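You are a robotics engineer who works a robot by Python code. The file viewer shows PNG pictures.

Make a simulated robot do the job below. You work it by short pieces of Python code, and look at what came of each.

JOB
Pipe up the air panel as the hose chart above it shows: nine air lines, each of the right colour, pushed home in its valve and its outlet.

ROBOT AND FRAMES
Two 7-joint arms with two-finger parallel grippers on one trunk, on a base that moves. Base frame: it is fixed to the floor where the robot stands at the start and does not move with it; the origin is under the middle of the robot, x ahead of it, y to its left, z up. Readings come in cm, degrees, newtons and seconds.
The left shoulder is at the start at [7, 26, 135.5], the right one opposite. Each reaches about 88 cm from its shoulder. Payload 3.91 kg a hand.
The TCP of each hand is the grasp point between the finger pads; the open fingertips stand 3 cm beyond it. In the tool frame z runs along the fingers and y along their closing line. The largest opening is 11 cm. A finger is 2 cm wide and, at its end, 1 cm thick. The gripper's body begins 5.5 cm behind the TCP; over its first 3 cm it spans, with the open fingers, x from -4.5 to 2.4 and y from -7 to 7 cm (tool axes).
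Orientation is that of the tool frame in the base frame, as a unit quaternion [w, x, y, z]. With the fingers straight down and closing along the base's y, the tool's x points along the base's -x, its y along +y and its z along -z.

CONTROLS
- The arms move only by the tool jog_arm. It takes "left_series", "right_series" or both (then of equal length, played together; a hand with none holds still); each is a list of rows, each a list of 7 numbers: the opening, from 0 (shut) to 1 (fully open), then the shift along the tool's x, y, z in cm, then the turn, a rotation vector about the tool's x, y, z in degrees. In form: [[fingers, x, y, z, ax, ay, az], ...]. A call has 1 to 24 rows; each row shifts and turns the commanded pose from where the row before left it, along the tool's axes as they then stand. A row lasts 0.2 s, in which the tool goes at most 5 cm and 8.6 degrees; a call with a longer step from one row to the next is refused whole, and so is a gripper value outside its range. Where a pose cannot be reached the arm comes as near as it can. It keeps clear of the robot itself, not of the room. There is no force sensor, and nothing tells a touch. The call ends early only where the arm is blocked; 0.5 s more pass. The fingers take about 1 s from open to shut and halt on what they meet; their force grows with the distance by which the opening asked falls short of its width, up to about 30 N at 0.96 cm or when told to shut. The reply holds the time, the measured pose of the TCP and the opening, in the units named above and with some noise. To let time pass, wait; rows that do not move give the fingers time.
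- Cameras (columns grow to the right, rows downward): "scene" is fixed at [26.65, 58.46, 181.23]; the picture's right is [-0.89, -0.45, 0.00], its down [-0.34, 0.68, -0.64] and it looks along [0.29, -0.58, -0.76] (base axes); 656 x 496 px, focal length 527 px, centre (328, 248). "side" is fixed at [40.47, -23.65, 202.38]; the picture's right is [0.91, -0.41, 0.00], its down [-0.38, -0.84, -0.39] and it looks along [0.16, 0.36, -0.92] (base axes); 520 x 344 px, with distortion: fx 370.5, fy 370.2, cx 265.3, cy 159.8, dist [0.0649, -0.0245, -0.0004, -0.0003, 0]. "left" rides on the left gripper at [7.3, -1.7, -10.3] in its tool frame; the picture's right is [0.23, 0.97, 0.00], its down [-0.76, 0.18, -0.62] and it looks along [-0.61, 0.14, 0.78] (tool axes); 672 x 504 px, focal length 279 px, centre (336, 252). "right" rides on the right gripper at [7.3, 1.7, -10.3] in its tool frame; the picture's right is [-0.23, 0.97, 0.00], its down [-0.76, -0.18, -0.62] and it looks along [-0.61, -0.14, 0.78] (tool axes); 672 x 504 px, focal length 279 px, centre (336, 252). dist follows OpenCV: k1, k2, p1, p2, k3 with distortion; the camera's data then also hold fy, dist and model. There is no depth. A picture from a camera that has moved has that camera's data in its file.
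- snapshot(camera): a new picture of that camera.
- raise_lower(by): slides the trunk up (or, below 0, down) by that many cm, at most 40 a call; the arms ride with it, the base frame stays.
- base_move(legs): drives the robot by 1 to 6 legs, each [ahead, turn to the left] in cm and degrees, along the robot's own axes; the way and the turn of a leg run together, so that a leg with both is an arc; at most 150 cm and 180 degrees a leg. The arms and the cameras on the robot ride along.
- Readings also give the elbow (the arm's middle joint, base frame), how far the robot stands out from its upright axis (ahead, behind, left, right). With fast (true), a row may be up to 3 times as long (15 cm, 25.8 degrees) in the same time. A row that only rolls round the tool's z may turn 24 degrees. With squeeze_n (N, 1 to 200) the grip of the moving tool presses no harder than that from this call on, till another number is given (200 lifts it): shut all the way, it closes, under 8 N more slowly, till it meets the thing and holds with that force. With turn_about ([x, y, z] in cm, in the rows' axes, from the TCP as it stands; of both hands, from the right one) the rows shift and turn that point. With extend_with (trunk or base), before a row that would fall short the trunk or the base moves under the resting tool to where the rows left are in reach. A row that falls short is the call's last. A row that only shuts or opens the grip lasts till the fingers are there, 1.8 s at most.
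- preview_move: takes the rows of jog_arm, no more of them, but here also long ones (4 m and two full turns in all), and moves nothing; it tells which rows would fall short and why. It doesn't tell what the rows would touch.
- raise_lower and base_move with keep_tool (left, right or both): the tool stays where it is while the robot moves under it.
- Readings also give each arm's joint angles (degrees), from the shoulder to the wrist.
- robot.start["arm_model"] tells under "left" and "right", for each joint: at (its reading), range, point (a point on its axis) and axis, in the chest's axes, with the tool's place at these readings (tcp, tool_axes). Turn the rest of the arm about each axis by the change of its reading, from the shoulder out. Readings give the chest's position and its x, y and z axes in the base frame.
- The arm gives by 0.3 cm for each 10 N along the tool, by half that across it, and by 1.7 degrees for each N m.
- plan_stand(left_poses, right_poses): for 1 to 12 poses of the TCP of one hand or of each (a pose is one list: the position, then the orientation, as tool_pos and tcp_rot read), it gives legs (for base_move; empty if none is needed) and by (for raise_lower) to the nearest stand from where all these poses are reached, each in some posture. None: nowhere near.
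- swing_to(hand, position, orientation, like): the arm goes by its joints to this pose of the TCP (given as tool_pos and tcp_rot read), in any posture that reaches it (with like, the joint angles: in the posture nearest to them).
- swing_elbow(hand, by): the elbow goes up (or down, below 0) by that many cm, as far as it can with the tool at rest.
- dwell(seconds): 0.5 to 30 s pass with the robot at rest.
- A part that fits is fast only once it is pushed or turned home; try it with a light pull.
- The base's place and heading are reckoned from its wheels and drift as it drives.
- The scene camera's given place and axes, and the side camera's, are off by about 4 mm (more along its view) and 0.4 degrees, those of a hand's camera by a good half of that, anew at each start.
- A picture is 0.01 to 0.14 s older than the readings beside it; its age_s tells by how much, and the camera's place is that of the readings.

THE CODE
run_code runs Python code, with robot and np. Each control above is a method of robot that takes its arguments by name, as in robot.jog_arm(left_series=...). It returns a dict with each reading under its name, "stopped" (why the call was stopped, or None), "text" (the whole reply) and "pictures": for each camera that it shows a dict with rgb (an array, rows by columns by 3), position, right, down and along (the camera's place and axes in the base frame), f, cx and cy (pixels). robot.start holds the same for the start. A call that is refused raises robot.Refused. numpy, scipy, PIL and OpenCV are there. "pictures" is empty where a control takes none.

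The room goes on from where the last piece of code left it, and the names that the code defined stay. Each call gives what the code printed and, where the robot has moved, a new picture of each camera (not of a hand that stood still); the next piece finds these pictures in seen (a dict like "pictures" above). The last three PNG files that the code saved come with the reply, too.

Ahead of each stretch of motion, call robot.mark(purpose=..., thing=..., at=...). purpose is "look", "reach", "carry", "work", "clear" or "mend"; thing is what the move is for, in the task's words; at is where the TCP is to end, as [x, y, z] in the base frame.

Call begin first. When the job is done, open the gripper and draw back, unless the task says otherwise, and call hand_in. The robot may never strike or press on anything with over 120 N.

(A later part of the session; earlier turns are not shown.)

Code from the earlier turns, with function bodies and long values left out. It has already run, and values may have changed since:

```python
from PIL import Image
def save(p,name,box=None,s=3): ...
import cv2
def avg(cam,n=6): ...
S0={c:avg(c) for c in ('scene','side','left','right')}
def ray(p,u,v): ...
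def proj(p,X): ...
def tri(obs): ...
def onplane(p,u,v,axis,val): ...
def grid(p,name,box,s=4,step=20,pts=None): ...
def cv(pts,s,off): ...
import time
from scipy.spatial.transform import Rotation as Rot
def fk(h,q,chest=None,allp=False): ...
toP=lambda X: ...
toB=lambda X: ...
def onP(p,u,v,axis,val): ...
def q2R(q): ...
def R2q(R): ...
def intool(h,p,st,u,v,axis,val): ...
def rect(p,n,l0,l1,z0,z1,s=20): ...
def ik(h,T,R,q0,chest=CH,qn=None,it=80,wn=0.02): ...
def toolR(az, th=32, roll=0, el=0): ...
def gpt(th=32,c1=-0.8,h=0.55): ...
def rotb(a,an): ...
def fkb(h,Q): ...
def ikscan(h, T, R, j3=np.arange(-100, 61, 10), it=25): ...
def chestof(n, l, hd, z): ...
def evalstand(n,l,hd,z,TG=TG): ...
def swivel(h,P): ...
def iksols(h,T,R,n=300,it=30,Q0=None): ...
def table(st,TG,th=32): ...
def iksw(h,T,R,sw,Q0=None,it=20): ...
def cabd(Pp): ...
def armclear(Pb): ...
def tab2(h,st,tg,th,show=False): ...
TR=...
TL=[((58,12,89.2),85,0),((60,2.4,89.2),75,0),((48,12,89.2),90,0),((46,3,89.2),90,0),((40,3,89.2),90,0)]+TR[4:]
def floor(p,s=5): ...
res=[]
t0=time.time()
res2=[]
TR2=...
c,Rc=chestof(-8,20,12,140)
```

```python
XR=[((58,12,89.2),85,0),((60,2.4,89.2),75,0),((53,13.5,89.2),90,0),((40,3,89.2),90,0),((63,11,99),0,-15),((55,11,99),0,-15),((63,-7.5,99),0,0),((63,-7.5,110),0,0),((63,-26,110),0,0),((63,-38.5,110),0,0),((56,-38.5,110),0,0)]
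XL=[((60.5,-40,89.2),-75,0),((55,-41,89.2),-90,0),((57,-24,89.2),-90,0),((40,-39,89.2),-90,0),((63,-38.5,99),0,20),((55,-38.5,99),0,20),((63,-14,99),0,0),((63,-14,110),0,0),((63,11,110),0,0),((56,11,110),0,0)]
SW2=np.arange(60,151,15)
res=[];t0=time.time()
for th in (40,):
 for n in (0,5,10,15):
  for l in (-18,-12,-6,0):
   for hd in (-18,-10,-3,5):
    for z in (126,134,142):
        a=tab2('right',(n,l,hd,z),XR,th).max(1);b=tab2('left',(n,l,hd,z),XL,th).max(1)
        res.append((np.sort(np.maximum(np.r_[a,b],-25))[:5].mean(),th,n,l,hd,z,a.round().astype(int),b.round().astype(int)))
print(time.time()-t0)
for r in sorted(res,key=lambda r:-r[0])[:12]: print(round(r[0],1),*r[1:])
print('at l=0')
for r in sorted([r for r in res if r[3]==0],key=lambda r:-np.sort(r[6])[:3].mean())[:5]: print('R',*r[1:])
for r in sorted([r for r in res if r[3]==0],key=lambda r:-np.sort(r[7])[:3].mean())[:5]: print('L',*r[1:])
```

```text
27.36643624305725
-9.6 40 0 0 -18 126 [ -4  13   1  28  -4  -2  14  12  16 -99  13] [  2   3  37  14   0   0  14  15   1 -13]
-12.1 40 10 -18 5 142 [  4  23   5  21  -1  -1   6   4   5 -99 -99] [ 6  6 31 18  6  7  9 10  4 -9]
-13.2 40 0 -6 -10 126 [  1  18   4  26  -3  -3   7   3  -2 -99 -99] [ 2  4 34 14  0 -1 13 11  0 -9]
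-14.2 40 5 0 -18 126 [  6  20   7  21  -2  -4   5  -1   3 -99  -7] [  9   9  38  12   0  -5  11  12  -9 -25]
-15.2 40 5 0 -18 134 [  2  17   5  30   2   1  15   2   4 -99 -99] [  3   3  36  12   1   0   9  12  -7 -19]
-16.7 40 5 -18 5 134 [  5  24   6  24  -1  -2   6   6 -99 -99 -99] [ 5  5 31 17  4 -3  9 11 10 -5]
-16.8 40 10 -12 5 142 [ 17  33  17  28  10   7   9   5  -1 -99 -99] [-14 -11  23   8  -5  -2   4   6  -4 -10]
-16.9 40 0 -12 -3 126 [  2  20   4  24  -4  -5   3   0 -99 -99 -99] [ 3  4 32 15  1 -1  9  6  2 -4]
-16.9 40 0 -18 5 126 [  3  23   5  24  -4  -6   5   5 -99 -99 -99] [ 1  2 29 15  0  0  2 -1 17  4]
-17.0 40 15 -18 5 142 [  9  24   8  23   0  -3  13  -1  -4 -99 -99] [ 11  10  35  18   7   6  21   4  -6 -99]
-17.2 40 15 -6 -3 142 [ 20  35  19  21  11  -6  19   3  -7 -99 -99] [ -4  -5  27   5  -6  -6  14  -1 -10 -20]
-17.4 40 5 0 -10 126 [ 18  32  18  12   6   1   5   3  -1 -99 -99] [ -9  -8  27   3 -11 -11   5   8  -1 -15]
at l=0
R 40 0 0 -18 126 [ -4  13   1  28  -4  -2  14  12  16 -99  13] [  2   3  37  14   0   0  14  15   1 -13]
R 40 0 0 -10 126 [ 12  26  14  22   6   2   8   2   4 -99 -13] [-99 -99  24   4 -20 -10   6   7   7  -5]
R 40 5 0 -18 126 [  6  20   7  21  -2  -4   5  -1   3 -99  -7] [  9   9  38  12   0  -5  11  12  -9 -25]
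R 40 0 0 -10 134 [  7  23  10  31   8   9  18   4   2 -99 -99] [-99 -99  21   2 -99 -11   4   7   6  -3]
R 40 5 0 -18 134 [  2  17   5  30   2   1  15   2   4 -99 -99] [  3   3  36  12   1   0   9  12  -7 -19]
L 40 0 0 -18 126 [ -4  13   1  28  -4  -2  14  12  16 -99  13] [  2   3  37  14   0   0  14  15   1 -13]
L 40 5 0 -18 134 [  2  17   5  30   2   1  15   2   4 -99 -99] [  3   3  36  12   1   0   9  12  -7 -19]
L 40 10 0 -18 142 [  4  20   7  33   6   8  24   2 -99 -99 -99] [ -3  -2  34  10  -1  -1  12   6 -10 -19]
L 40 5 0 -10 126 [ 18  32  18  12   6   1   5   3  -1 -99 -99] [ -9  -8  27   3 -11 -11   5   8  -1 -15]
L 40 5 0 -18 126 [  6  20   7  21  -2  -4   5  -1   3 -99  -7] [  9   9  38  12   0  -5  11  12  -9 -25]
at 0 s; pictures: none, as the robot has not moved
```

```python
SW2=np.arange(0,161,10)
XA=[((58,12,89.2),82,0),((60,2.4,89.2),72,0),((51,4.5,89.2),90,0),((46,3,89.2),90,0),((56,11,99),45,0),((63,11,99),0,0),((58,11,99),0,0),((63,5,99),0,0),((63,-7.5,99),0,0),((57,-7.5,99),0,0)]
tab2('right',(0,0,0,135.5),XA,38,True);tab2('right',(0,0,0,141),XA,38,True);tab2('right',(0,0,8,138),XA,38,True);
XB=[((59,-28,89.2),-75,0),((55,-41,89.2),-90,0),((57,-22,89.2),-90,0),((40,-39,89.2),-90,0),((63,-38.5,99),0,15),((57,-38.5,99),0,15),((63,-14,99),0,0),((63,-14,110),0,0),((63,11,110),0,0),((58,11,110),0,0)]
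tab2('left',(0,0,-18,135.5),XB,38,True);tab2('left',(0,0,-35,135.5),XB,38,True);tab2('left',(0,0,-10,141),XB,38,True);
```

```text
right (0, 0, 0, 135.5) 38
                               0  10  20  30  40  50  60  70  80  90 100 110 120 130 140 150 160
(58, 12, 89.2) 82 0           4   7  10  13  15  17  19  21  23  23  23  22  20  11   .   .   . 
(60, 2.4, 89.2) 72 0         11  13  13  15  17  20  25  30  36  37  37  35  23  11   .   .   . 
(51, 4.5, 89.2) 90 0          .   .   .   .   4   9  16  23  30  39  38  32  21   9   .   .   . 
(46, 3, 89.2) 90 0            .   .   .   .   1   8  16  24  32  35  34  30  18   7   .   .   . 
(56, 11, 99) 45 0             5   9  12  13  14  16  19  22  27  28  27  25  22  18  11   2   . 
(63, 11, 99) 0 0              .   0   4   9  11  10  10   9   9   8   7   6   4   .   .   .   . 
(58, 11, 99) 0 0              .   .   2   7  10   .   .   .   .   0   1   .   .   .   .   .   . 
(63, 5, 99) 0 0               1   5  10  17  17  16  10   7   7   8  10   5   .   .   .   2   . 
(63, -7.5, 99) 0 0            .   .   1   .   .   .   .   .   1   5  10   5   0   .   .   .   . 
(57, -7.5, 99) 0 0            .   .   .  19  18  14   .   .   .   .   .   .   0   3   7   8   . 
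right (0, 0, 0, 141) 38
                               0  10  20  30  40  50  60  70  80  90 100 110 120 130 140 150 160
(58, 12, 89.2) 82 0           4   7   9  10  12  14  15  16  18  19  19  19  17   8   .   .   . 
(60, 2.4, 89.2) 72 0         12  15  18  22  25  27  30  32  33  34  34  33  21   9   .   .   . 
(51, 4.5, 89.2) 90 0          4   5   7   9  13  17  22  28  35  36  36  31  19   7   .   .   . 
(46, 3, 89.2) 90 0            .   .   1   6  11  17  23  30  38  42  39  27  16   5   .   .   . 
(56, 11, 99) 45 0             8  12  16  20  22  25  27  28  28  27  26  24  20  15   6   .   . 
(63, 11, 99) 0 0              .   1   5   9  11  12  11  11   9   8   7   5   3   1   .   .   . 
(58, 11, 99) 0 0              .   2   6  10  14  13  12  11  10   9   7   2   .   .   .   .   . 
(63, 5, 99) 0 0               3   8  12  17  20  20  20  19  19  18  16  11   4   .   .   0   . 
(63, -7.5, 99) 0 0           13  19  25  30  33  32  24  20  20  21  20  13   6   .   .   .   . 
(57, -7.5, 99) 0 0            .   .   .   8   .   .   .   .   0   4   1   .   .   .   3   4   . 
right (0, 0, 8, 138) 38
                               0  10  20  30  40  50  60  70  80  90 100 110 120 130 140 150 160
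(58, 12, 89.2) 82 0          11  14  18  19  21  24  27  32  34  35  34  33  22  10   .   .   . 
(60, 2.4, 89.2) 72 0         10  11  12  15  18  23  28  33  40  47  48  35  22  10   .   .   . 
(51, 4.5, 89.2) 90 0          .   .   .   0   6  12  19  26  34  42  41  32  20   8   .   .   . 
(46, 3, 89.2) 90 0            .   .   .   .   4  12  20  28  32  31  30  29  17   5   .   .   . 
(56, 11, 99) 45 0            11  15  15  14  15  17  20  24  29  32  31  31  26  16   7   .   . 
(63, 11, 99) 0 0              2   6  11  16  20  19  16  11   9   9   7   1   .   .   0   4   0 
(58, 11, 99) 0 0              .   .   .   .  18   .   .   .   .   .   .   .   2   7   6   2   . 
(63, 5, 99) 0 0               0   1   6  22  25   .   1   0   1   4   2   .   .   .   3   8   . 
(63, -7.5, 99) 0 0            .   .   .  25   .   .   .   .   .   2   4   .   .   .   .   3   . 
(57, -7.5, 99) 0 0            .   .   .  15  15  16  10   .   .   .   .   .   4  11  15   5   . 
left (0, 0, -18, 135.5) 38
                               0  10  20  30  40  50  60  70  80  90 100 110 120 130 140 150 160
(59, -28, 89.2) -75 0         7  10  14  16  19  21  23  24  25  26  25  24  22  13   2   .   . 
(55, -41, 89.2) -90 0         .   .   .   .   .   .   .   .   .   .   .   .   .   .   .   .   . 
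(57, -22, 89.2) -90 0        10  14  16  17  19  21  25  30  34  35  35  34  23  11   0   .   . 
(40, -39, 89.2) -90 0         .   1   4   6   8   9  10  11  11  10   9   7   4   1   .   .   . 
(63, -38.5, 99) 0 15          .   .   .   .   .   .   .   .   .   .   .   .   .   .   .   .   . 
(57, -38.5, 99) 0 15          .   .   .   .   .   .   .   .   .   .   .   .   .   .   .   .   . 
(63, -14, 99) 0 0             .   .   .   .   .   .   .   .   .   .   .   .   1   5  10  11   2 
(63, -14, 110) 0 0            .   .   .   .   3   0   .   .   .   .   .   .   .   3  11  15   8 
(63, 11, 110) 0 0             0   0   0   0   .   .   .   .   .   .   .   .   .   4   4   1   . 
(58, 11, 110) 0 0             .   .   .   .   .   .   .   .   .   .   .   .   .   .   .   .   . 
left (0, 0, -35, 135.5) 38
                               0  10  20  30  40  50  60  70  80  90 100 110 120 130 140 150 160
(59, -28, 89.2) -75 0        18  23  27  27  29  32  35  40  45  47  46  35  23  11   0   .   . 
(55, -41, 89.2) -90 0        10  14  17  19  22  24  26  28  29  30  30  29  26  14   2   .   . 
(57, -22, 89.2) -90 0         .   .   2   6  12  17  24  31  38  40  39  37  23  10   .   .   . 
(40, -39, 89.2) -90 0        10  15  19  23  26  29  31  32  32  32  30  28  19  10   1   .   . 
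(63, -38.5, 99) 0 15          5   9  13  17  20  21  21  21  19  11   4   .   .   0   8   9   3 
(57, -38.5, 99) 0 15          2   6  10  15  20  19  18  11   2   .   .   2   8  11   9   6   2 
(63, -14, 99) 0 0             .   .   .   .   9   8   6   2   .   .   .   .   .   1  10   8   . 
(63, -14, 110) 0 0            .   .   .   .   .   .   .   .   .   .   .   .   .   .   5  11   1 
(63, 11, 110) 0 0             .   .   .   .   .   .   .   .   .   .   .   .   .   .   .   .   . 
(58, 11, 110) 0 0             .   .   .   .   .   .   .   .   .   .   .   .   .   .   .   .   . 
left (0, 0, -10, 141) 38
                               0  10  20  30  40  50  60  70  80  90 100 110 120 130 140 150 160
(59, -28, 89.2) -75 0         .   .   .   0   .   .   .   .   .   .   .   .   .   3   .   .   . 
(55, -41, 89.2) -90 0         .   .   .   .   .   .   .   .   .   .   .   .   .   .   .   .   . 
(57, -22, 89.2) -90 0         4   6   7   9  10  10   9   8  10  14  16  17  16   9   .   .   . 
(40, -39, 89.2) -90 0         .   .   .   .   .   .   .   .   .   .   .   .   .   .   .   .   . 
(63, -38.5, 99) 0 15          .   .   .   .   .   .   .   .   .   .   .   .   .   .   .   .   . 
(57, -38.5, 99) 0 15          .   .   .   .   .   .   .   .   .   .   .   .   .   .   .   .   . 
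(63, -14, 99) 0 0             2   6  11  15  19  19  18  17  17  16  13   6   .   .   .   2   . 
(63, -14, 110) 0 0            .   .   .   .   .   .   .   .   .   .   .   .   .   .   3   5   1 
(63, 11, 110) 0 0             .  12  12  12  10   .   .   .   .   .   .   .   .   .   2   4   . 
(58, 11, 110) 0 0             5   4   4   4   5   5   5   .   .   .   .   .   .   6   6   5   .
at 0 s; pictures: none, as the robot has not moved
```

```python
TH=38
G,Aax=gpt(TH,c1=-0.72,h=0.55);print(G,Aax)
ST=dict(robot.start)
def meas(h,st=None):
    st=st or ST;return np.array(st[h+'_tool_pos'],float),q2R(st[h+'_tcp_rot'])
def pose(p,az=0,roll=0,th=None,el=0,g=None):
    R=toolR(az,TH if th is None else th,roll,el);return toB(p)-R@(G if g is None else g),R
def rowsof(poses,grips):
    out=[]
    for (T0,R0),(T1,R1),g in zip(poses[:-1],poses[1:],grips):
        out.append([float(g),*map(float,R0.T@(T1-T0)),*map(float,np.degrees(Rot.from_matrix(R0.T@R1).as_rotvec()))])
    return out
def pv(h,ps,g=1.0):
    return robot.preview_move(**{h+'_series':rowsof([meas(h)]+ps,[g]*len(ps))})['text']
for roll in (0,20,40):
    print('left',roll,pv('left',[pose((48,5,125),-40,10),pose((55,-25,100),-85),pose((58.4,-30.5,89.2),-85),pose((55,-25,97),-80),pose((52,-10,105),-35,roll/2),pose((58,5,110),0,roll),pose((63.3,5,110),0,roll)]))
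    print('right',roll,pv('right',[pose((45,-15,118),30,-10),pose((52,0,100),75),pose((60,2.4,89.2),72),pose((55,0,97),70),pose((54,2,99),35,-roll/2),pose((58,5,99),0,-roll),pose((63.3,5,99),0,-roll)]))
SW2=np.arange(60,161,10)
tab2('right',(0,0,0,137),[(p,a,r) for p in [(58,11,99),(63,11,99),(58,-7.5,99),(58,-7.5,110),(58,-26,110)] for a,r in [(0,-20),(0,-40)]],38,True);
tab2('left',(0,0,-30,137),[(p,a,r) for p in [(58,11,110),(58,-1,110),(58,-14,110),(58,-14,99),(63,-38.5,99)] for a,r in [(0,20),(0,40),(0,60)]],38,True);
```

```text
[0.09 0.   3.01] [-0.79  0.    0.62]
left 0 left hand would fall short: row 1, 5, 6, 7 (row 1: joint 3, 4 at its end (1 is at the shoulder); short by 1.2 cm and 2.0 degrees; another posture of the arm reaches the last pose; with extend_with the robot looks for a place from which the rows are in reach)
right 0 right hand would fall short: row 1, 2, 3, 4, 5, 6, 7 (row 1: joint 7 at its end (1 is at the shoulder); short by 12.9 cm and 36.0 degrees; no clear posture reaches the last pose from here; it does with the tool turned by [11.0, 4.0, 9.0] degrees about the base axes; with extend_with the robot looks for a place from which the rows are in reach)
left 20 left hand would fall short: row 1, 6, 7 (row 1: joint 3, 4 at its end (1 is at the shoulder); short by 1.2 cm and 2.0 degrees; another posture of the arm reaches the last pose; with extend_with the robot looks for a place from which the rows are in reach)
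right 20 right hand would fall short: row 1, 2, 3, 4, 5, 6, 7 (row 1: joint 7 at its end (1 is at the shoulder); short by 12.9 cm and 36.0 degrees; another posture of the arm reaches the last pose; with extend_with the robot looks for a place from which the rows are in reach)
left 40 left hand would fall short: row 1 (row 1: joint 3, 4 at its end (1 is at the shoulder); short by 1.2 cm and 2.0 degrees; another posture of the arm reaches the last pose; with extend_with the robot looks for a place from which the rows are in reach)
right 40 right hand would fall short: row 1, 2, 3, 4, 5, 6 (row 1: joint 7 at its end (1 is at the shoulder); short by 12.9 cm and 36.0 degrees; another posture of the arm reaches the last pose; with extend_with the robot looks for a place from which the rows are in reach)
right (0, 0, 0, 137) 38
                              60  70  80  90 100 110 120 130 140 150 160
(58, 11, 99) 0 -20           22  23  18   9   1   .   .   4   7   2   . 
(58, 11, 99) 0 -40           33  33  29  20  12   3   .   .   3   .   . 
(63, 11, 99) 0 -20           21  22  22  21  12   4   .   .   2   4   . 
(63, 11, 99) 0 -40           30  31  31  24  15   6   .   .   2   .   . 
(58, -7.5, 99) 0 -20         21  22* 21* 21* 15*  9*  3   .   .   .   . 
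(58, -7.5, 99) 0 -40         21  20* 20* 20* 20* 20* 13*  2*  .   .   . 
(58, -7.5, 110) 0 -20         .   .   .   .   .   .   .   .   2   2   . 
(58, -7.5, 110) 0 -40        11* 11* 10* 10* 10*  8*  4*  1*  .   .   . 
(58, -26, 110) 0 -20          .   2*  9*  8*  8*  7*  7*  3*  .   .   . 
(58, -26, 110) 0 -40         13* 13* 12* 12* 11* 11*  9*  .   .   .   . 
left (0, 0, -30, 137) 38
                              60  70  80  90 100 110 120 130 140 150 160
(58, 11, 110) 0 20            .   .   .   .   .   .   .   .   .   .   . 
(58, 11, 110) 0 40            .   .   .   .   .   .   .   .   .   .   . 
(58, 11, 110) 0 60            .   .   .   .   .   .   .   .   .   .   . 
(58, -1, 110) 0 20            .   .   .   .   .   .   .   .   .   .   . 
(58, -1, 110) 0 40            .   .   .   .   .   .   .   .   .   .   . 
(58, -1, 110) 0 60            .   .   .   .   .   .   .   .   .   .   . 
(58, -14, 110) 0 20           5   .   .   .   .   .   .   3   7   6   1 
(58, -14, 110) 0 40           .   .   .   .   1   1   1   1   1   0   . 
(58, -14, 110) 0 60           0   0   0   0   0   1   .   .   .   .   . 
(58, -14, 99) 0 20            .   .   .   .   .   1   8  15  14   5   . 
(58, -14, 99) 0 40           11  11  11  11  11   3   .   0   .   .   . 
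(58, -14, 99) 0 60           14  14  15  15  15  12   0   .   .   .   . 
(63, -38.5, 99) 0 20         17  17  17  16   9   1   .   .   5   4   1 
(63, -38.5, 99) 0 40         27  28  20   9   .   .   5  14  11   2   . 
(63, -38.5, 99) 0 60         31  32  23  12   2   .   3   8   1   .   .
at 0 s; pictures: scene, side
```

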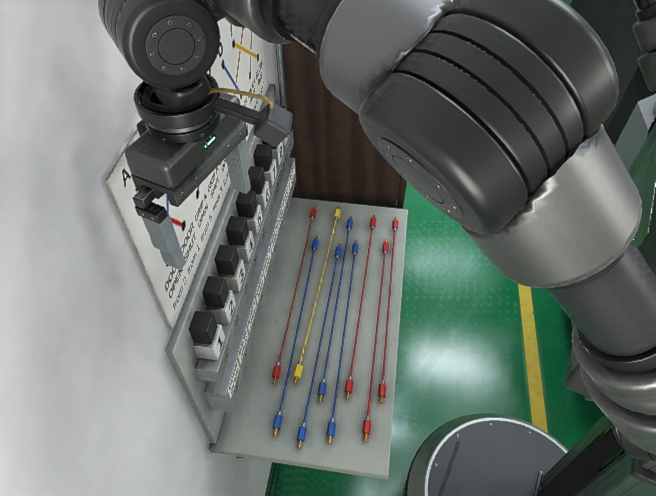

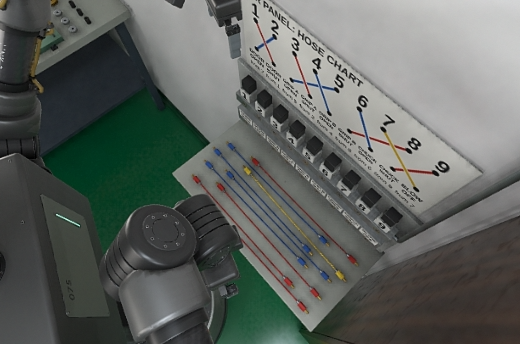

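```python
def handpts():
    pts=[]
    for y in (-6.8,6.8):
        for x in (-1,1):
            for z in (3,-5.5): pts.append((x,y,z))
    for y in (-5.7,5.7):
        for x in (-2.5,2.5):
            for z in (-5.5,-10): pts.append((x,y,z))
    for y in (-2.5,2.5):
        for z in (-6,-10): pts.append((-4.5,y,z))
    for a in np.arange(0,6.28,.785): pts.append((4*np.cos(a),4*np.sin(a),-13))
    return np.array(pts,float)
HP=handpts()
def campts(h):
    s=1 if h=='right' else -1
    c=np.array([7.3,1.7*s,-10.3]);r=np.array([-.23*s,.97,0]);d=np.array([-.76,-.18*s,-.62]);a=np.array([-.61,-.14*s,.78])
    return np.array([c+i*r+j*d+k*a for i in(-2.1,2.1) for j in(-2.1,2.1) for k in(0.3,-2.6)])
def envclear(Pp):
    n,l,z=Pp[...,0],Pp[...,1],Pp[...,2]
    def box(lo,hi):
        d=np.maximum(np.array(lo)-Pp,Pp-np.array(hi));return np.linalg.norm(np.maximum(d,0),axis=-1)+np.minimum(d.max(-1),0)
    return np.minimum.reduce([68.3-n,box((37.7,-45.5,86),(70,18.3,88.4)),box((64.5,-42.3,97.3),(70,14.8,119)),box((39.5,-110,0),(90,-48,220))])
def simswing(h,q0,q1,c,Rc):
    Q=np.linspace(q0,q1,21);t,r,P,A=fkb(h,Q);t=t@Rc.T+c;r=Rc@r;P=P@Rc.T+c
    pts=np.r_[HP,campts(h)];X=toP(t[:,None]+np.einsum('nij,kj->nki',r,pts))
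    print(h,'hand clear',envclear(X).min(1).round(0));print('  arm clear',np.minimum(armclear(P),envclear(toP(P[:,3:6])).min(1)-7).round(0));print('  tcp',toP(t)[::4].round(0).tolist())
def solve(h,T,R,sw,c,Rc):
    Q,mg,P=iksw(h,((T-c)@Rc)[None],(Rc.T@R)[None],np.array([float(sw)]),it=40);return Q[0],mg[0]
c,Rc=chestof(0,0,0,135.5)
OBS=pose((53,27,101),-62,10)
qL,m=solve('left',*OBS,80,c,Rc);print(qL.round(0),m);simswing('left',ST['left_joint angles'],qL,c,Rc)
V1_=pose((52,1,101),58,0)
qR,m=solve('right',*V1_,80,c,Rc);print(qR.round(0),m);simswing('right',ST['right_joint angles'],qR,c,Rc)
SW2=np.arange(0,161,10)
tab2('left',(0,0,0,135.5),[((53,27,101),-62,10),((55,25,100),-65,25),((55,25,100),-50,25),((55,25,98),-60,0)],38,True);
```

```text
[ 48.  53. -45.  97. -73.   3.  64.] 11.310698779840024
left hand clear [9. 7. 6. 6. 5. 5. 5. 5. 5. 5. 6. 6. 6. 7. 7. 8. 8. 9. 9. 9. 9.]
  arm clear [ 6.  5.  3.  2.  2.  1.  1.  1.  2.  2.  2.  3.  4.  4.  5.  6.  7.  8.  9. 11. 12.]
  tcp [[55.0, 30.0, 143.0], [56.0, 25.0, 129.0], [55.0, 21.0, 119.0], [54.0, 19.0, 112.0], [53.0, 22.0, 107.0], [53.0, 29.0, 103.0]]
[ 64.  23. -74. 108. -62. -33.  97.] 20.74585749913055
right hand clear [27. 25. 24. 22. 20. 17. 15. 14. 12. 12. 12. 11. 10.  9.  8.  8.  8.  7.  6.  6.  6.]
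  arm clear [6. 5. 4. 4. 4. 4. 4. 3. 3. 3. 3. 3. 3. 3. 3. 3. 3. 2. 2. 2. 2.]
  tcp [[37.0, -11.0, 137.0], [42.0, -7.0, 131.0], [46.0, -4.0, 125.0], [48.0, -1.0, 119.0], [50.0, 0.0, 111.0], [51.0, -1.0, 103.0]]
left (0, 0, 0, 135.5) 38
                               0  10  20  30  40  50  60  70  80  90 100 110 120 130 140 150 160
(53, 27, 101) -62 10          .   .   .   .   .   .   .   1  11  22  28  27  22   4   .   .   . 
(55, 25, 100) -65 25          .   .   .   .   .   .   .   .   .   8  20  34  30  12   .   .   . 
(55, 25, 100) -50 25          .   .   .   .   .   .   .   3  13  24  36  34  24   6   .   .   . 
(55, 25, 98) -60 0            .   .   .   .   .   .   1  11  21  26  25  24  22   5   .   .   .
at 0 s; pictures: none, as the robot has not moved
```

```python
LOG=[]
def upd(r):
    global ST
    ST={**ST,**{k:v for k,v in r.items() if k!='pictures'}}
    if r.get('stopped'): print('STOPPED',r['stopped'])
    return r
def chest(): return np.array(ST['chest position'],float),np.array(ST['chest axes'],float).T
def show(h):
    T,R=meas(h);q=np.array(ST[h+'_joint angles']);c,Rc=chest();t,r,P,A=fkb(h,q[None])
    print(h,'grip pt',toP(T+R@G),'axis',toP(R@Aax),'w',ST[h+'_width'],'q',q,'sw',swivel(h,P).round(0),'elbow',toP(ST[h+'_elbow']).round(0),'cab',armclear(P@Rc.T+c).round(1),'chest z',c[2],'t',ST['time'])
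robot.mark(purpose='reach',thing='blue air line, left plug',at=[float(x) for x in pose((58,12,89.2),84)[0]])
r=upd(robot.base_move(legs=[[0,18]]));print(r['text'])
show('left');show('right')
print(pv('left',[pose((52,30,128),-25,10,th=20),pose((54,27,101),-58,15)]))
```

```text
time: 1.6
left_tool_pos: [43.31, 45.34, 143.14]
left_tcp_rot: [0.0, -0.155, 0.988, 0.0]
left_width: 11.01
left_joint angles: [145.6, 14.3, -144.0, 70.8, -83.7, 60.0, 122.6]
left_elbow: [18.34, 41.07, 164.57]
right_tool_pos: [38.82, 0.58, 137.35]
right_tcp_rot: [-0.001, -0.155, 0.988, 0.0]
right_width: 11.0
right_joint angles: [134.5, 19.8, -86.7, 119.0, -83.7, 45.4, -166.8]
right_elbow: [42.4, -24.04, 161.16]
trunk travel left (down, up): [-86.5, 7.5]
robot x, y, heading: [0.35, 0.09, 17.9]
stands out: [60.5, 28.4, 41.4, 42.0]
chest position: [0.17, -0.02, 135.48]
chest axes: [[0.9517, 0.3071, -0.0006], [-0.3071, 0.9517, 0.0011], [0.0009, -0.0009, 1.0]]
left grip pt [ 55.11  29.74 140.13] axis [ 0.79 -0.   -0.62] w 11.01 q [ 145.6   14.3 -144.    70.8  -83.7   60.   122.6] sw [158.] elbow [ 30.  33. 165.] cab [66.1] chest z 135.48 t 1.6
right grip pt [ 37.   -11.44 134.34] axis [ 0.79 -0.   -0.62] w 11.0 q [ 134.5   19.8  -86.7  119.   -83.7   45.4 -166.8] sw [120.] elbow [ 33. -36. 161.] cab [5.5] chest z 135.48 t 1.6
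every row is in reach
at 2 s; pictures: scene, right, left, side
```

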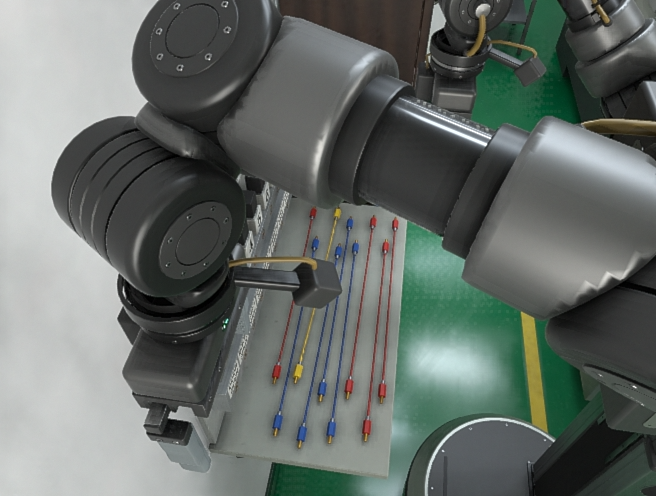

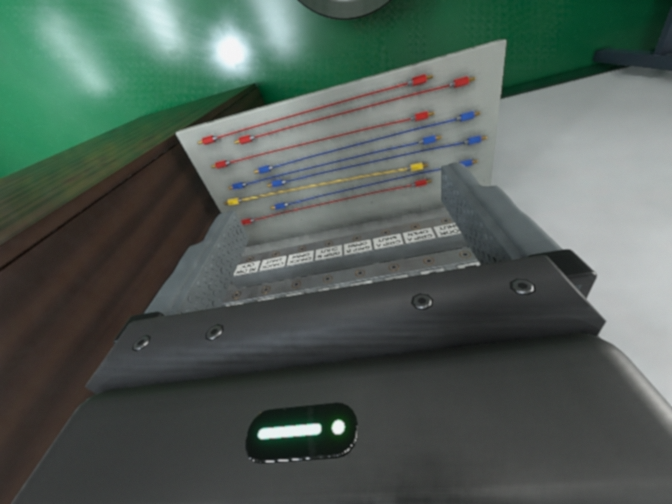

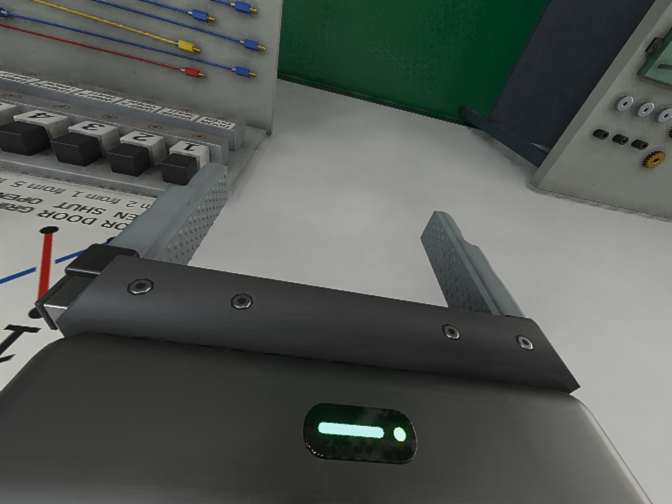

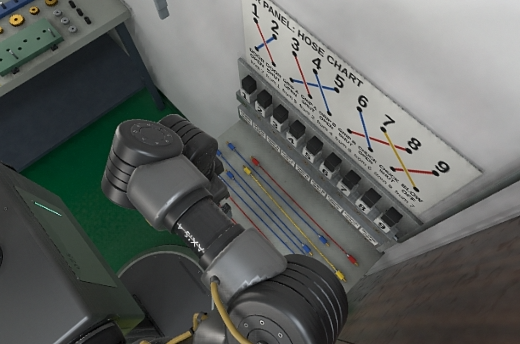

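```python
from scipy.spatial.transform import Slerp
def shot(h,n=4):
    rs=[robot.snapshot(camera=h) for i in range(n)]
    ps=[r['pictures'][h] for r in rs]
    p=dict(ps[-1]); p['rgb']=np.mean([q['rgb'].astype(float) for q in ps],0).round().astype(np.uint8)
    for k in ('position','right','down','along'): p[k]=np.mean([q[k] for q in ps],0)
    if h in('left','right'):
        p['h']=h
        if h+'_tool_pos' in rs[0]:
            p['T']=np.mean([r[h+'_tool_pos'] for r in rs],0);p['R']=Rot.from_matrix([meas(h,r)[1] for r in rs]).mean().as_matrix();p['w']=np.mean([r[h+'_width'] for r in rs])
        else: p['T'],p['R']=meas(h);p['w']=ST[h+'_width']
        p['t']=ST['time']
    return p
r=robot.snapshot(camera='left');print(r.keys(),r['text'])
SH=[]
for h in('left','right'):
    p=S0[h];p['h']=h;p['T'],p['R']=meas(h,robot.start);p['w']=11.;p['t']=0;SH.append(p)
SH+= [shot('left'),shot('right')]
CMD={h:meas(h) for h in('left','right')}
def plan(start,ways,vs=4.2,va=7.5,rnd=0.4,ease=True):
    """smooth path of the grip point through ways [(T,R)]; returns list of poses, and for each the way-parameter"""
    W=[start]+list(ways);Pg=np.array([T+R@G for T,R in W]);Rs=Rot.from_matrix([R for T,R in W]);sl=Slerp(np.arange(len(W)),Rs)
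    def lin(s): i=min(int(s),len(W)-2);return Pg[i]+(s-i)*(Pg[i+1]-Pg[i]),sl(s)
    L=np.array([max(np.linalg.norm(Pg[i+1]-Pg[i])/vs,np.degrees((Rs[i].inv()*Rs[i+1]).magnitude())/va,1e-3) for i in range(len(W)-1)])
    ss=np.linspace(0,len(W)-1,60*(len(W)-1)+1);pp=[];rr=[]
    for s in ss:
        k=int(round(s));p,r=lin(s)
        if 0<k<len(W)-1:
            m=min(L[k-1],L[k])*rnd;a=m/L[k-1];b=m/L[k]
            if k-a<s<k+b:
                u=0.5*(s-k+a)/a if s<k else 0.5+0.5*(s-k)/b
                pa,ra=lin(k-a+u*a);pb,rb=lin(k+u*b);p=pa+(pb-pa)*u;r=Slerp([0,1],Rot.concatenate([ra,rb]))(u)
        pp.append(p);rr.append(r)
    rr=Rot.concatenate(rr);pp=np.array(pp);Tt=pp-rr.apply(G)
    d=np.maximum(np.linalg.norm(np.diff(Tt,axis=0),axis=1)/vs,np.degrees((rr[:-1].inv()*rr[1:]).magnitude())/va);cs=np.r_[0,np.cumsum(d+1e-9)]
    tot=cs[-1]
    if ease and tot>2:
        n=int(np.ceil(tot+1.0));w=np.ones(n);w[0]=.55;w[-1]=.45
    else: n=max(1,int(np.ceil(tot)));w=np.ones(n)
    tg=np.cumsum(w)/w.sum()*tot;idx=np.interp(tg,cs,np.arange(len(cs)));sl2=Slerp(np.arange(len(cs)),rr);out=[]
    for i in idx:
        i=min(i,len(cs)-1);r=sl2(i);p=np.array([np.interp(i,np.arange(len(cs)),pp[:,j]) for j in range(3)]);out.append((p-r.apply(G),r.as_matrix()))
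    return out,np.interp(idx,np.arange(len(cs)),ss)
GR={'left':1.0,'right':1.0}
def hclear(h,ps,w=11):
    pts=np.r_[HP,campts(h)].copy();pts[:8,1]=np.sign(pts[:8,1])*(w/2+np.where(pts[:8,2]>0,1,1.5))
    return np.array([envclear(toP(T+pts@R.T)).min() for T,R in ps])
def go(h,ways,grip=None,check=True,dry=False,sync=False,**kw):
    jk={k:kw.pop(k) for k in list(kw) if k in('squeeze_n',)}
    if sync: CMD[h]=meas(h)
    ps,ss=plan(CMD[h],ways,**kw);g=GR[h] if grip is None else grip
    rows=rowsof([CMD[h]]+ps,[g]*len(ps))
    if check or dry:
        k=int(np.ceil(len(ps)/24));sub=ps[::-1][::k][::-1]
        t=robot.preview_move(**{h+'_series':rowsof([CMD[h]]+sub,[g]*len(sub))})['text']
        if dry or 'every row' not in t:
            print(len(ps),'rows;',t,'| clear',hclear(h,ps,g*11).round(1));return None
    for i in range(0,len(rows),24):
        r=upd(robot.jog_arm(**{h+'_series':rows[i:i+24]},**jk));CMD[h]=ps[min(i+24,len(ps))-1];GR[h]=g
        T,R=meas(h);e=T-CMD[h][0];ea=np.degrees(Rot.from_matrix(R@CMD[h][1].T).as_rotvec())
        if r.get('stopped') or np.linalg.norm(e)>1.0:
            print(r['text']);break
    print('err',toP(e),'deg',toP(ea));show(h);return r
robot.mark(purpose='clear',thing='left hand, to its ready place beside the shelf',at=[float(x) for x in pose((54,27,101),-58,15)[0]])
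go('left',[pose((52,30,128),-25,10,th=20),pose((54,27,101),-58,15)],dry=True)
r=go('left',[pose((52,30,128),-25,10,th=20),pose((54,27,101),-58,15)])
SH.append(shot('left'))
```

```text
dict_keys(['stopped', 'text', 'taken', 'pictures']) taken
12 rows; every row is in reach | clear [ 9.2 10.3 11.4 12.3 12.2 11.6 11.  10.3  9.7  9.2  8.6  8.4]
err [-0.02  0.37  0.26] deg [-0.06  0.12  0.17]
left grip pt [ 53.98  27.37 101.26] axis [ 0.53 -0.85 -0.  ] w 11.01 q [  94.6   55.6 -123.7   98.8  -25.2   20.1   85.2] sw [120.] elbow [ 31.  56. 136.] cab [82.2] chest z 135.82 t 4.5
at 5 s; pictures: scene, left, side
```

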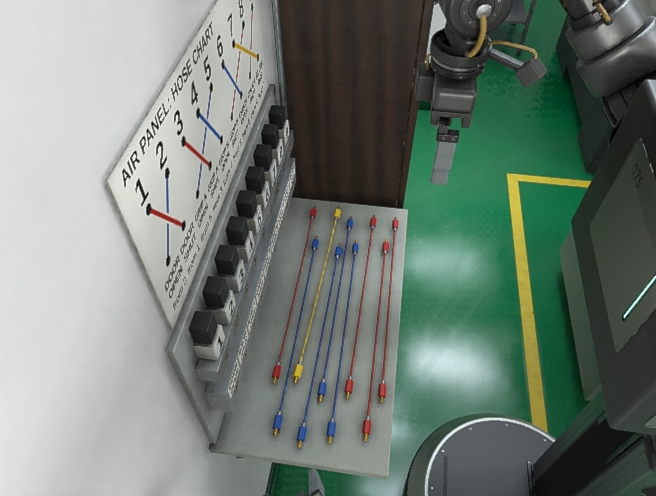

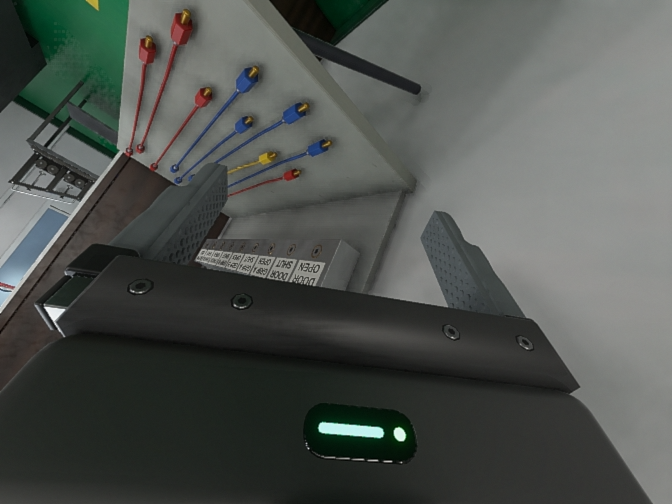

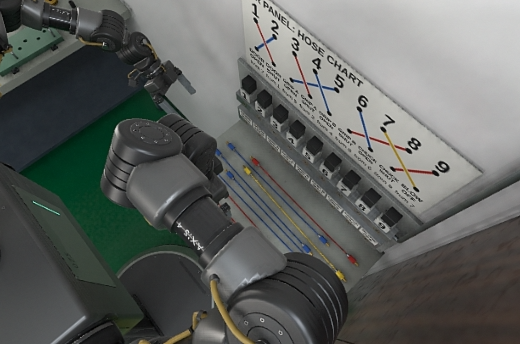

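```python
for p in SH: print(p['h'],p['R'].T@(p['position']-p['T']),(p['R'].T@np.array([p['right'],p['down'],p['along']]).T).T.round(4).tolist())
c,Rc=chest()
V1_=pose((52,3,101),60,0)
qR,m=solve('right',*V1_,85,c,Rc);print(qR.round(0),m);simswing('right',ST['right_joint angles'],qR,c,Rc)
robot.mark(purpose='reach',thing='blue air line, left plug',at=[float(x) for x in pose((58,12,89.2),84)[0]])
r=upd(robot.swing_to(hand='right',position=[float(x) for x in V1_[0]],orientation=R2q(V1_[1]),like=[float(x) for x in qR]))
CMD['right']=V1_
show('right');show('left');print(toP(meas('right')[0]-V1_[0]))
SH.append(shot('right'));SH.append(shot('left'))
grid(SH[-2],'a.png',(100,0,672,330),2.5)
```

```text
left [  7.35  -1.66 -10.47] [[0.2275, 0.9737, -0.0009], [-0.7622, 0.1775, -0.6226], [-0.6061, 0.1423, 0.7825]]
right [  7.25   1.89 -10.26] [[-0.2273, 0.9738, 0.0003], [-0.7614, -0.1776, -0.6234], [-0.6072, -0.142, 0.7819]]
left [  7.29  -1.63 -10.55] [[0.2285, 0.9735, -0.0013], [-0.7614, 0.1779, -0.6233], [-0.6067, 0.1434, 0.7819]]
right [ 7.36  1.7  -9.98] [[-0.2237, 0.9746, -0.0015], [-0.7623, -0.176, -0.6229], [-0.6073, -0.1382, 0.7824]]
left [  7.37  -1.79 -10.32] [[0.2255, 0.9743, 0.0024], [-0.761, 0.1777, -0.624], [-0.6082, 0.1388, 0.7815]]
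[ 68.  21. -81. 106. -56. -30.  97.] 23.23567342872373
right hand clear [27. 25. 24. 22. 20. 17. 15. 14. 13. 12. 12. 11. 10.  9.  8.  8.  8.  7.  6.  6.  6.]
  arm clear [6. 5. 5. 4. 4. 4. 4. 4. 4. 4. 4. 4. 4. 4. 4. 4. 4. 4. 4. 4. 4.]
  tcp [[37.0, -11.0, 137.0], [42.0, -7.0, 131.0], [45.0, -3.0, 125.0], [48.0, -0.0, 119.0], [50.0, 2.0, 111.0], [51.0, 1.0, 103.0]]
right grip pt [ 52.06   3.04 101.02] axis [ 0.5   0.87 -0.  ] w 11.0 q [ 66.8  20.4 -79.1 106.  -57.9 -30.9  96.8] sw [83.] elbow [ 41. -37. 122.] cab [3.5] chest z 135.57 t 9.8
left grip pt [ 54.01  27.38 101.27] axis [ 0.53 -0.85 -0.  ] w 11.01 q [  96.3   55.2 -126.1   99.1  -23.8   20.3   86.1] sw [121.] elbow [ 31.  56. 136.] cab [82.1] chest z 135.57 t 9.8
[0.07 0.04 0.02]
at 10 s; pictures: scene, right, side, a.png
```

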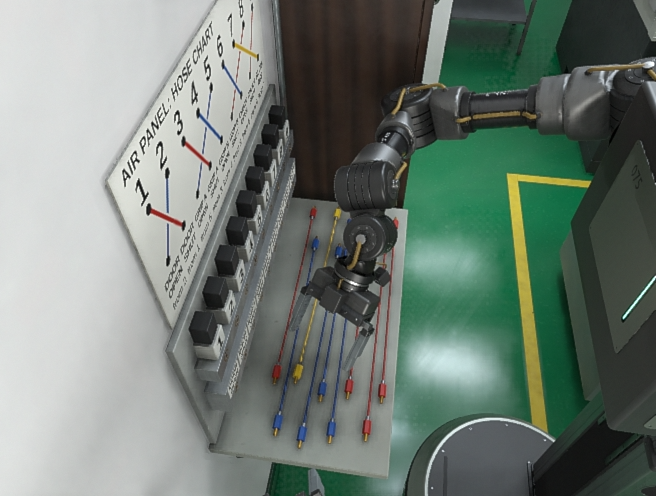

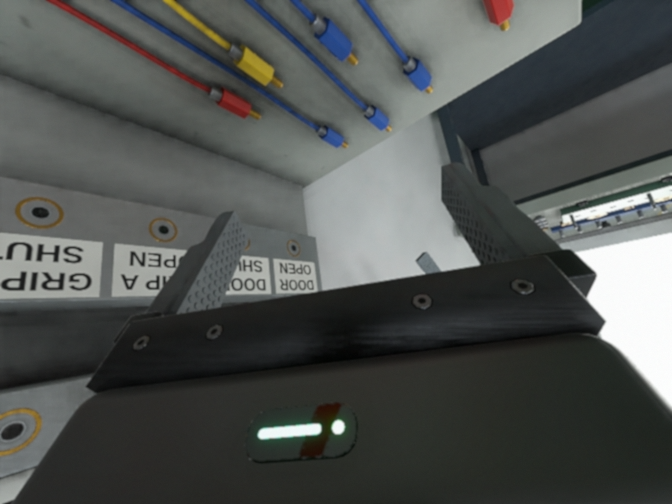

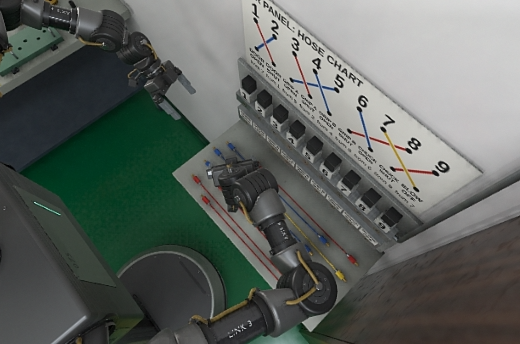

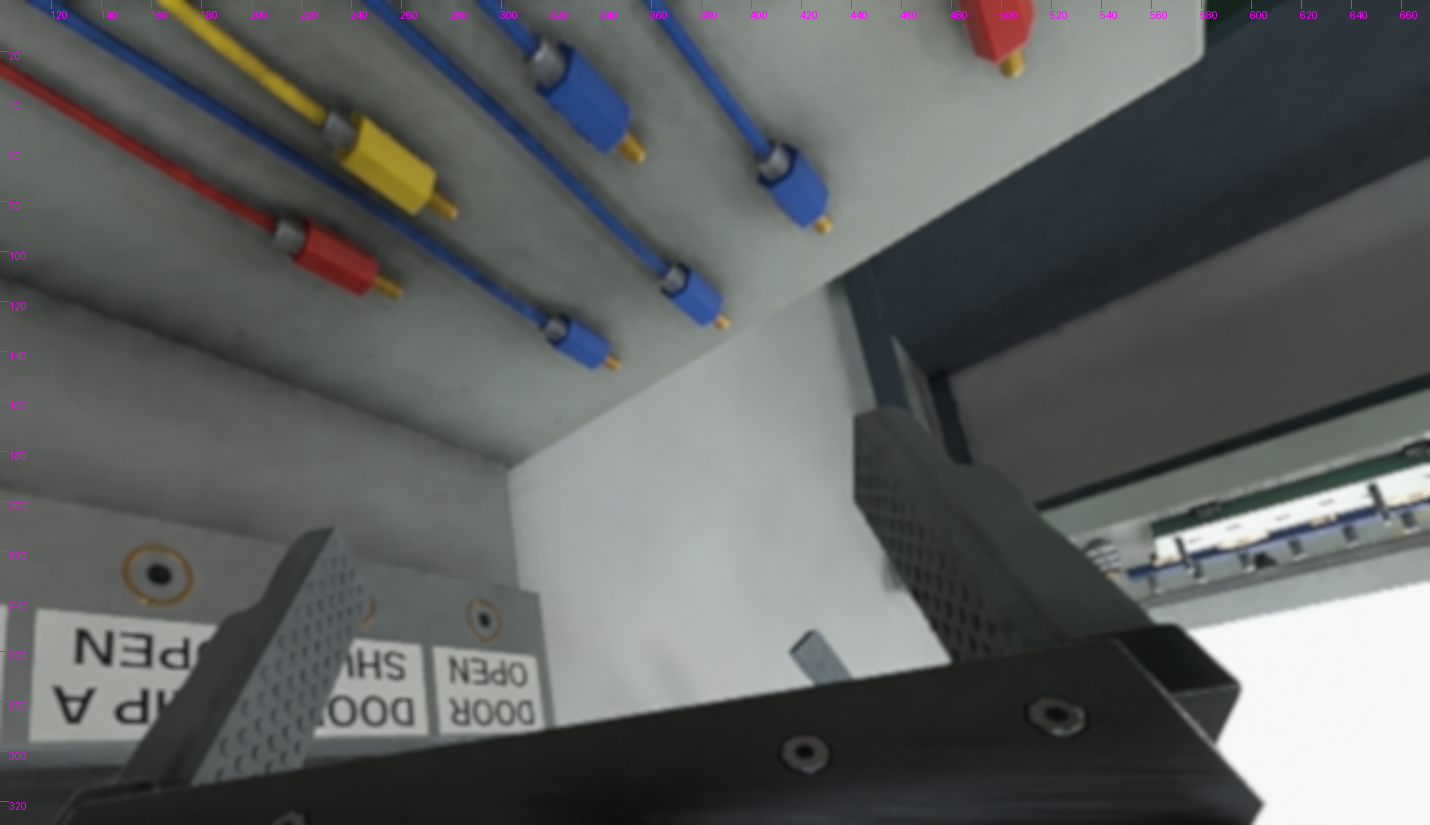

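```python
for h in('right','left'):
    ps=[robot.snapshot(camera=h)['pictures'][h] for i in range(12)]
    A=np.array([np.r_[p['position'],p['along']*57.3] for p in ps]);print(h,A[:5],A.std(0))
    T,R=meas(h);print(R.T@(A.mean(0)[:3]-T))
p=robot.start['pictures'];
for h in('right','left'):
    T,R=meas(h,robot.start);print(h,R.T@(p[h]['position']-T),(R.T@np.array([p[h]['right'],p[h]['down'],p[h]['along']]).T).T.round(4).tolist())
    if h in seen: T,R=meas(h);print(h,R.T@(seen[h]['position']-T))
T,R=meas('right');q=r['pictures'];print(q.keys())
grid(SH[-3],'a.png',(100,0,460,300),4)
grid(SH[-2],'b.png',(0,160,340,480),4)
```

```text
right [[ 44.01   5.61 106.84  19.25  52.12 -14.02]
 [ 44.01   5.61 106.84  19.25  52.12 -14.02]
 [ 44.01   5.61 106.84  19.25  52.12 -14.02]
 [ 44.01   5.61 106.84  19.25  52.12 -14.02]
 [ 44.01   5.61 106.84  19.25  52.12 -14.02]] [0. 0. 0. 0. 0. 0.]
[  7.57   1.71 -10.21]
left [[ 32.1   51.53 107.57  44.9  -32.07 -15.47]
 [ 32.1   51.53 107.57  44.9  -32.07 -15.47]
 [ 32.1   51.53 107.57  44.9  -32.07 -15.47]
 [ 32.1   51.53 107.57  44.9  -32.07 -15.47]
 [ 32.1   51.53 107.57  44.9  -32.07 -15.47]] [0. 0. 0. 0. 0. 0.]
[  7.36  -1.81 -10.32]
right [  7.25   1.89 -10.26] [[-0.2273, 0.9738, 0.0003], [-0.7614, -0.1776, -0.6234], [-0.6072, -0.142, 0.7819]]
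right [  7.57   1.71 -10.21]
left [  7.35  -1.66 -10.47] [[0.2275, 0.9737, -0.0009], [-0.7622, 0.1775, -0.6226], [-0.6061, 0.1423, 0.7825]]
left [  7.36  -1.81 -10.32]
dict_keys([])
at 10 s; pictures: a.png, b.png
```

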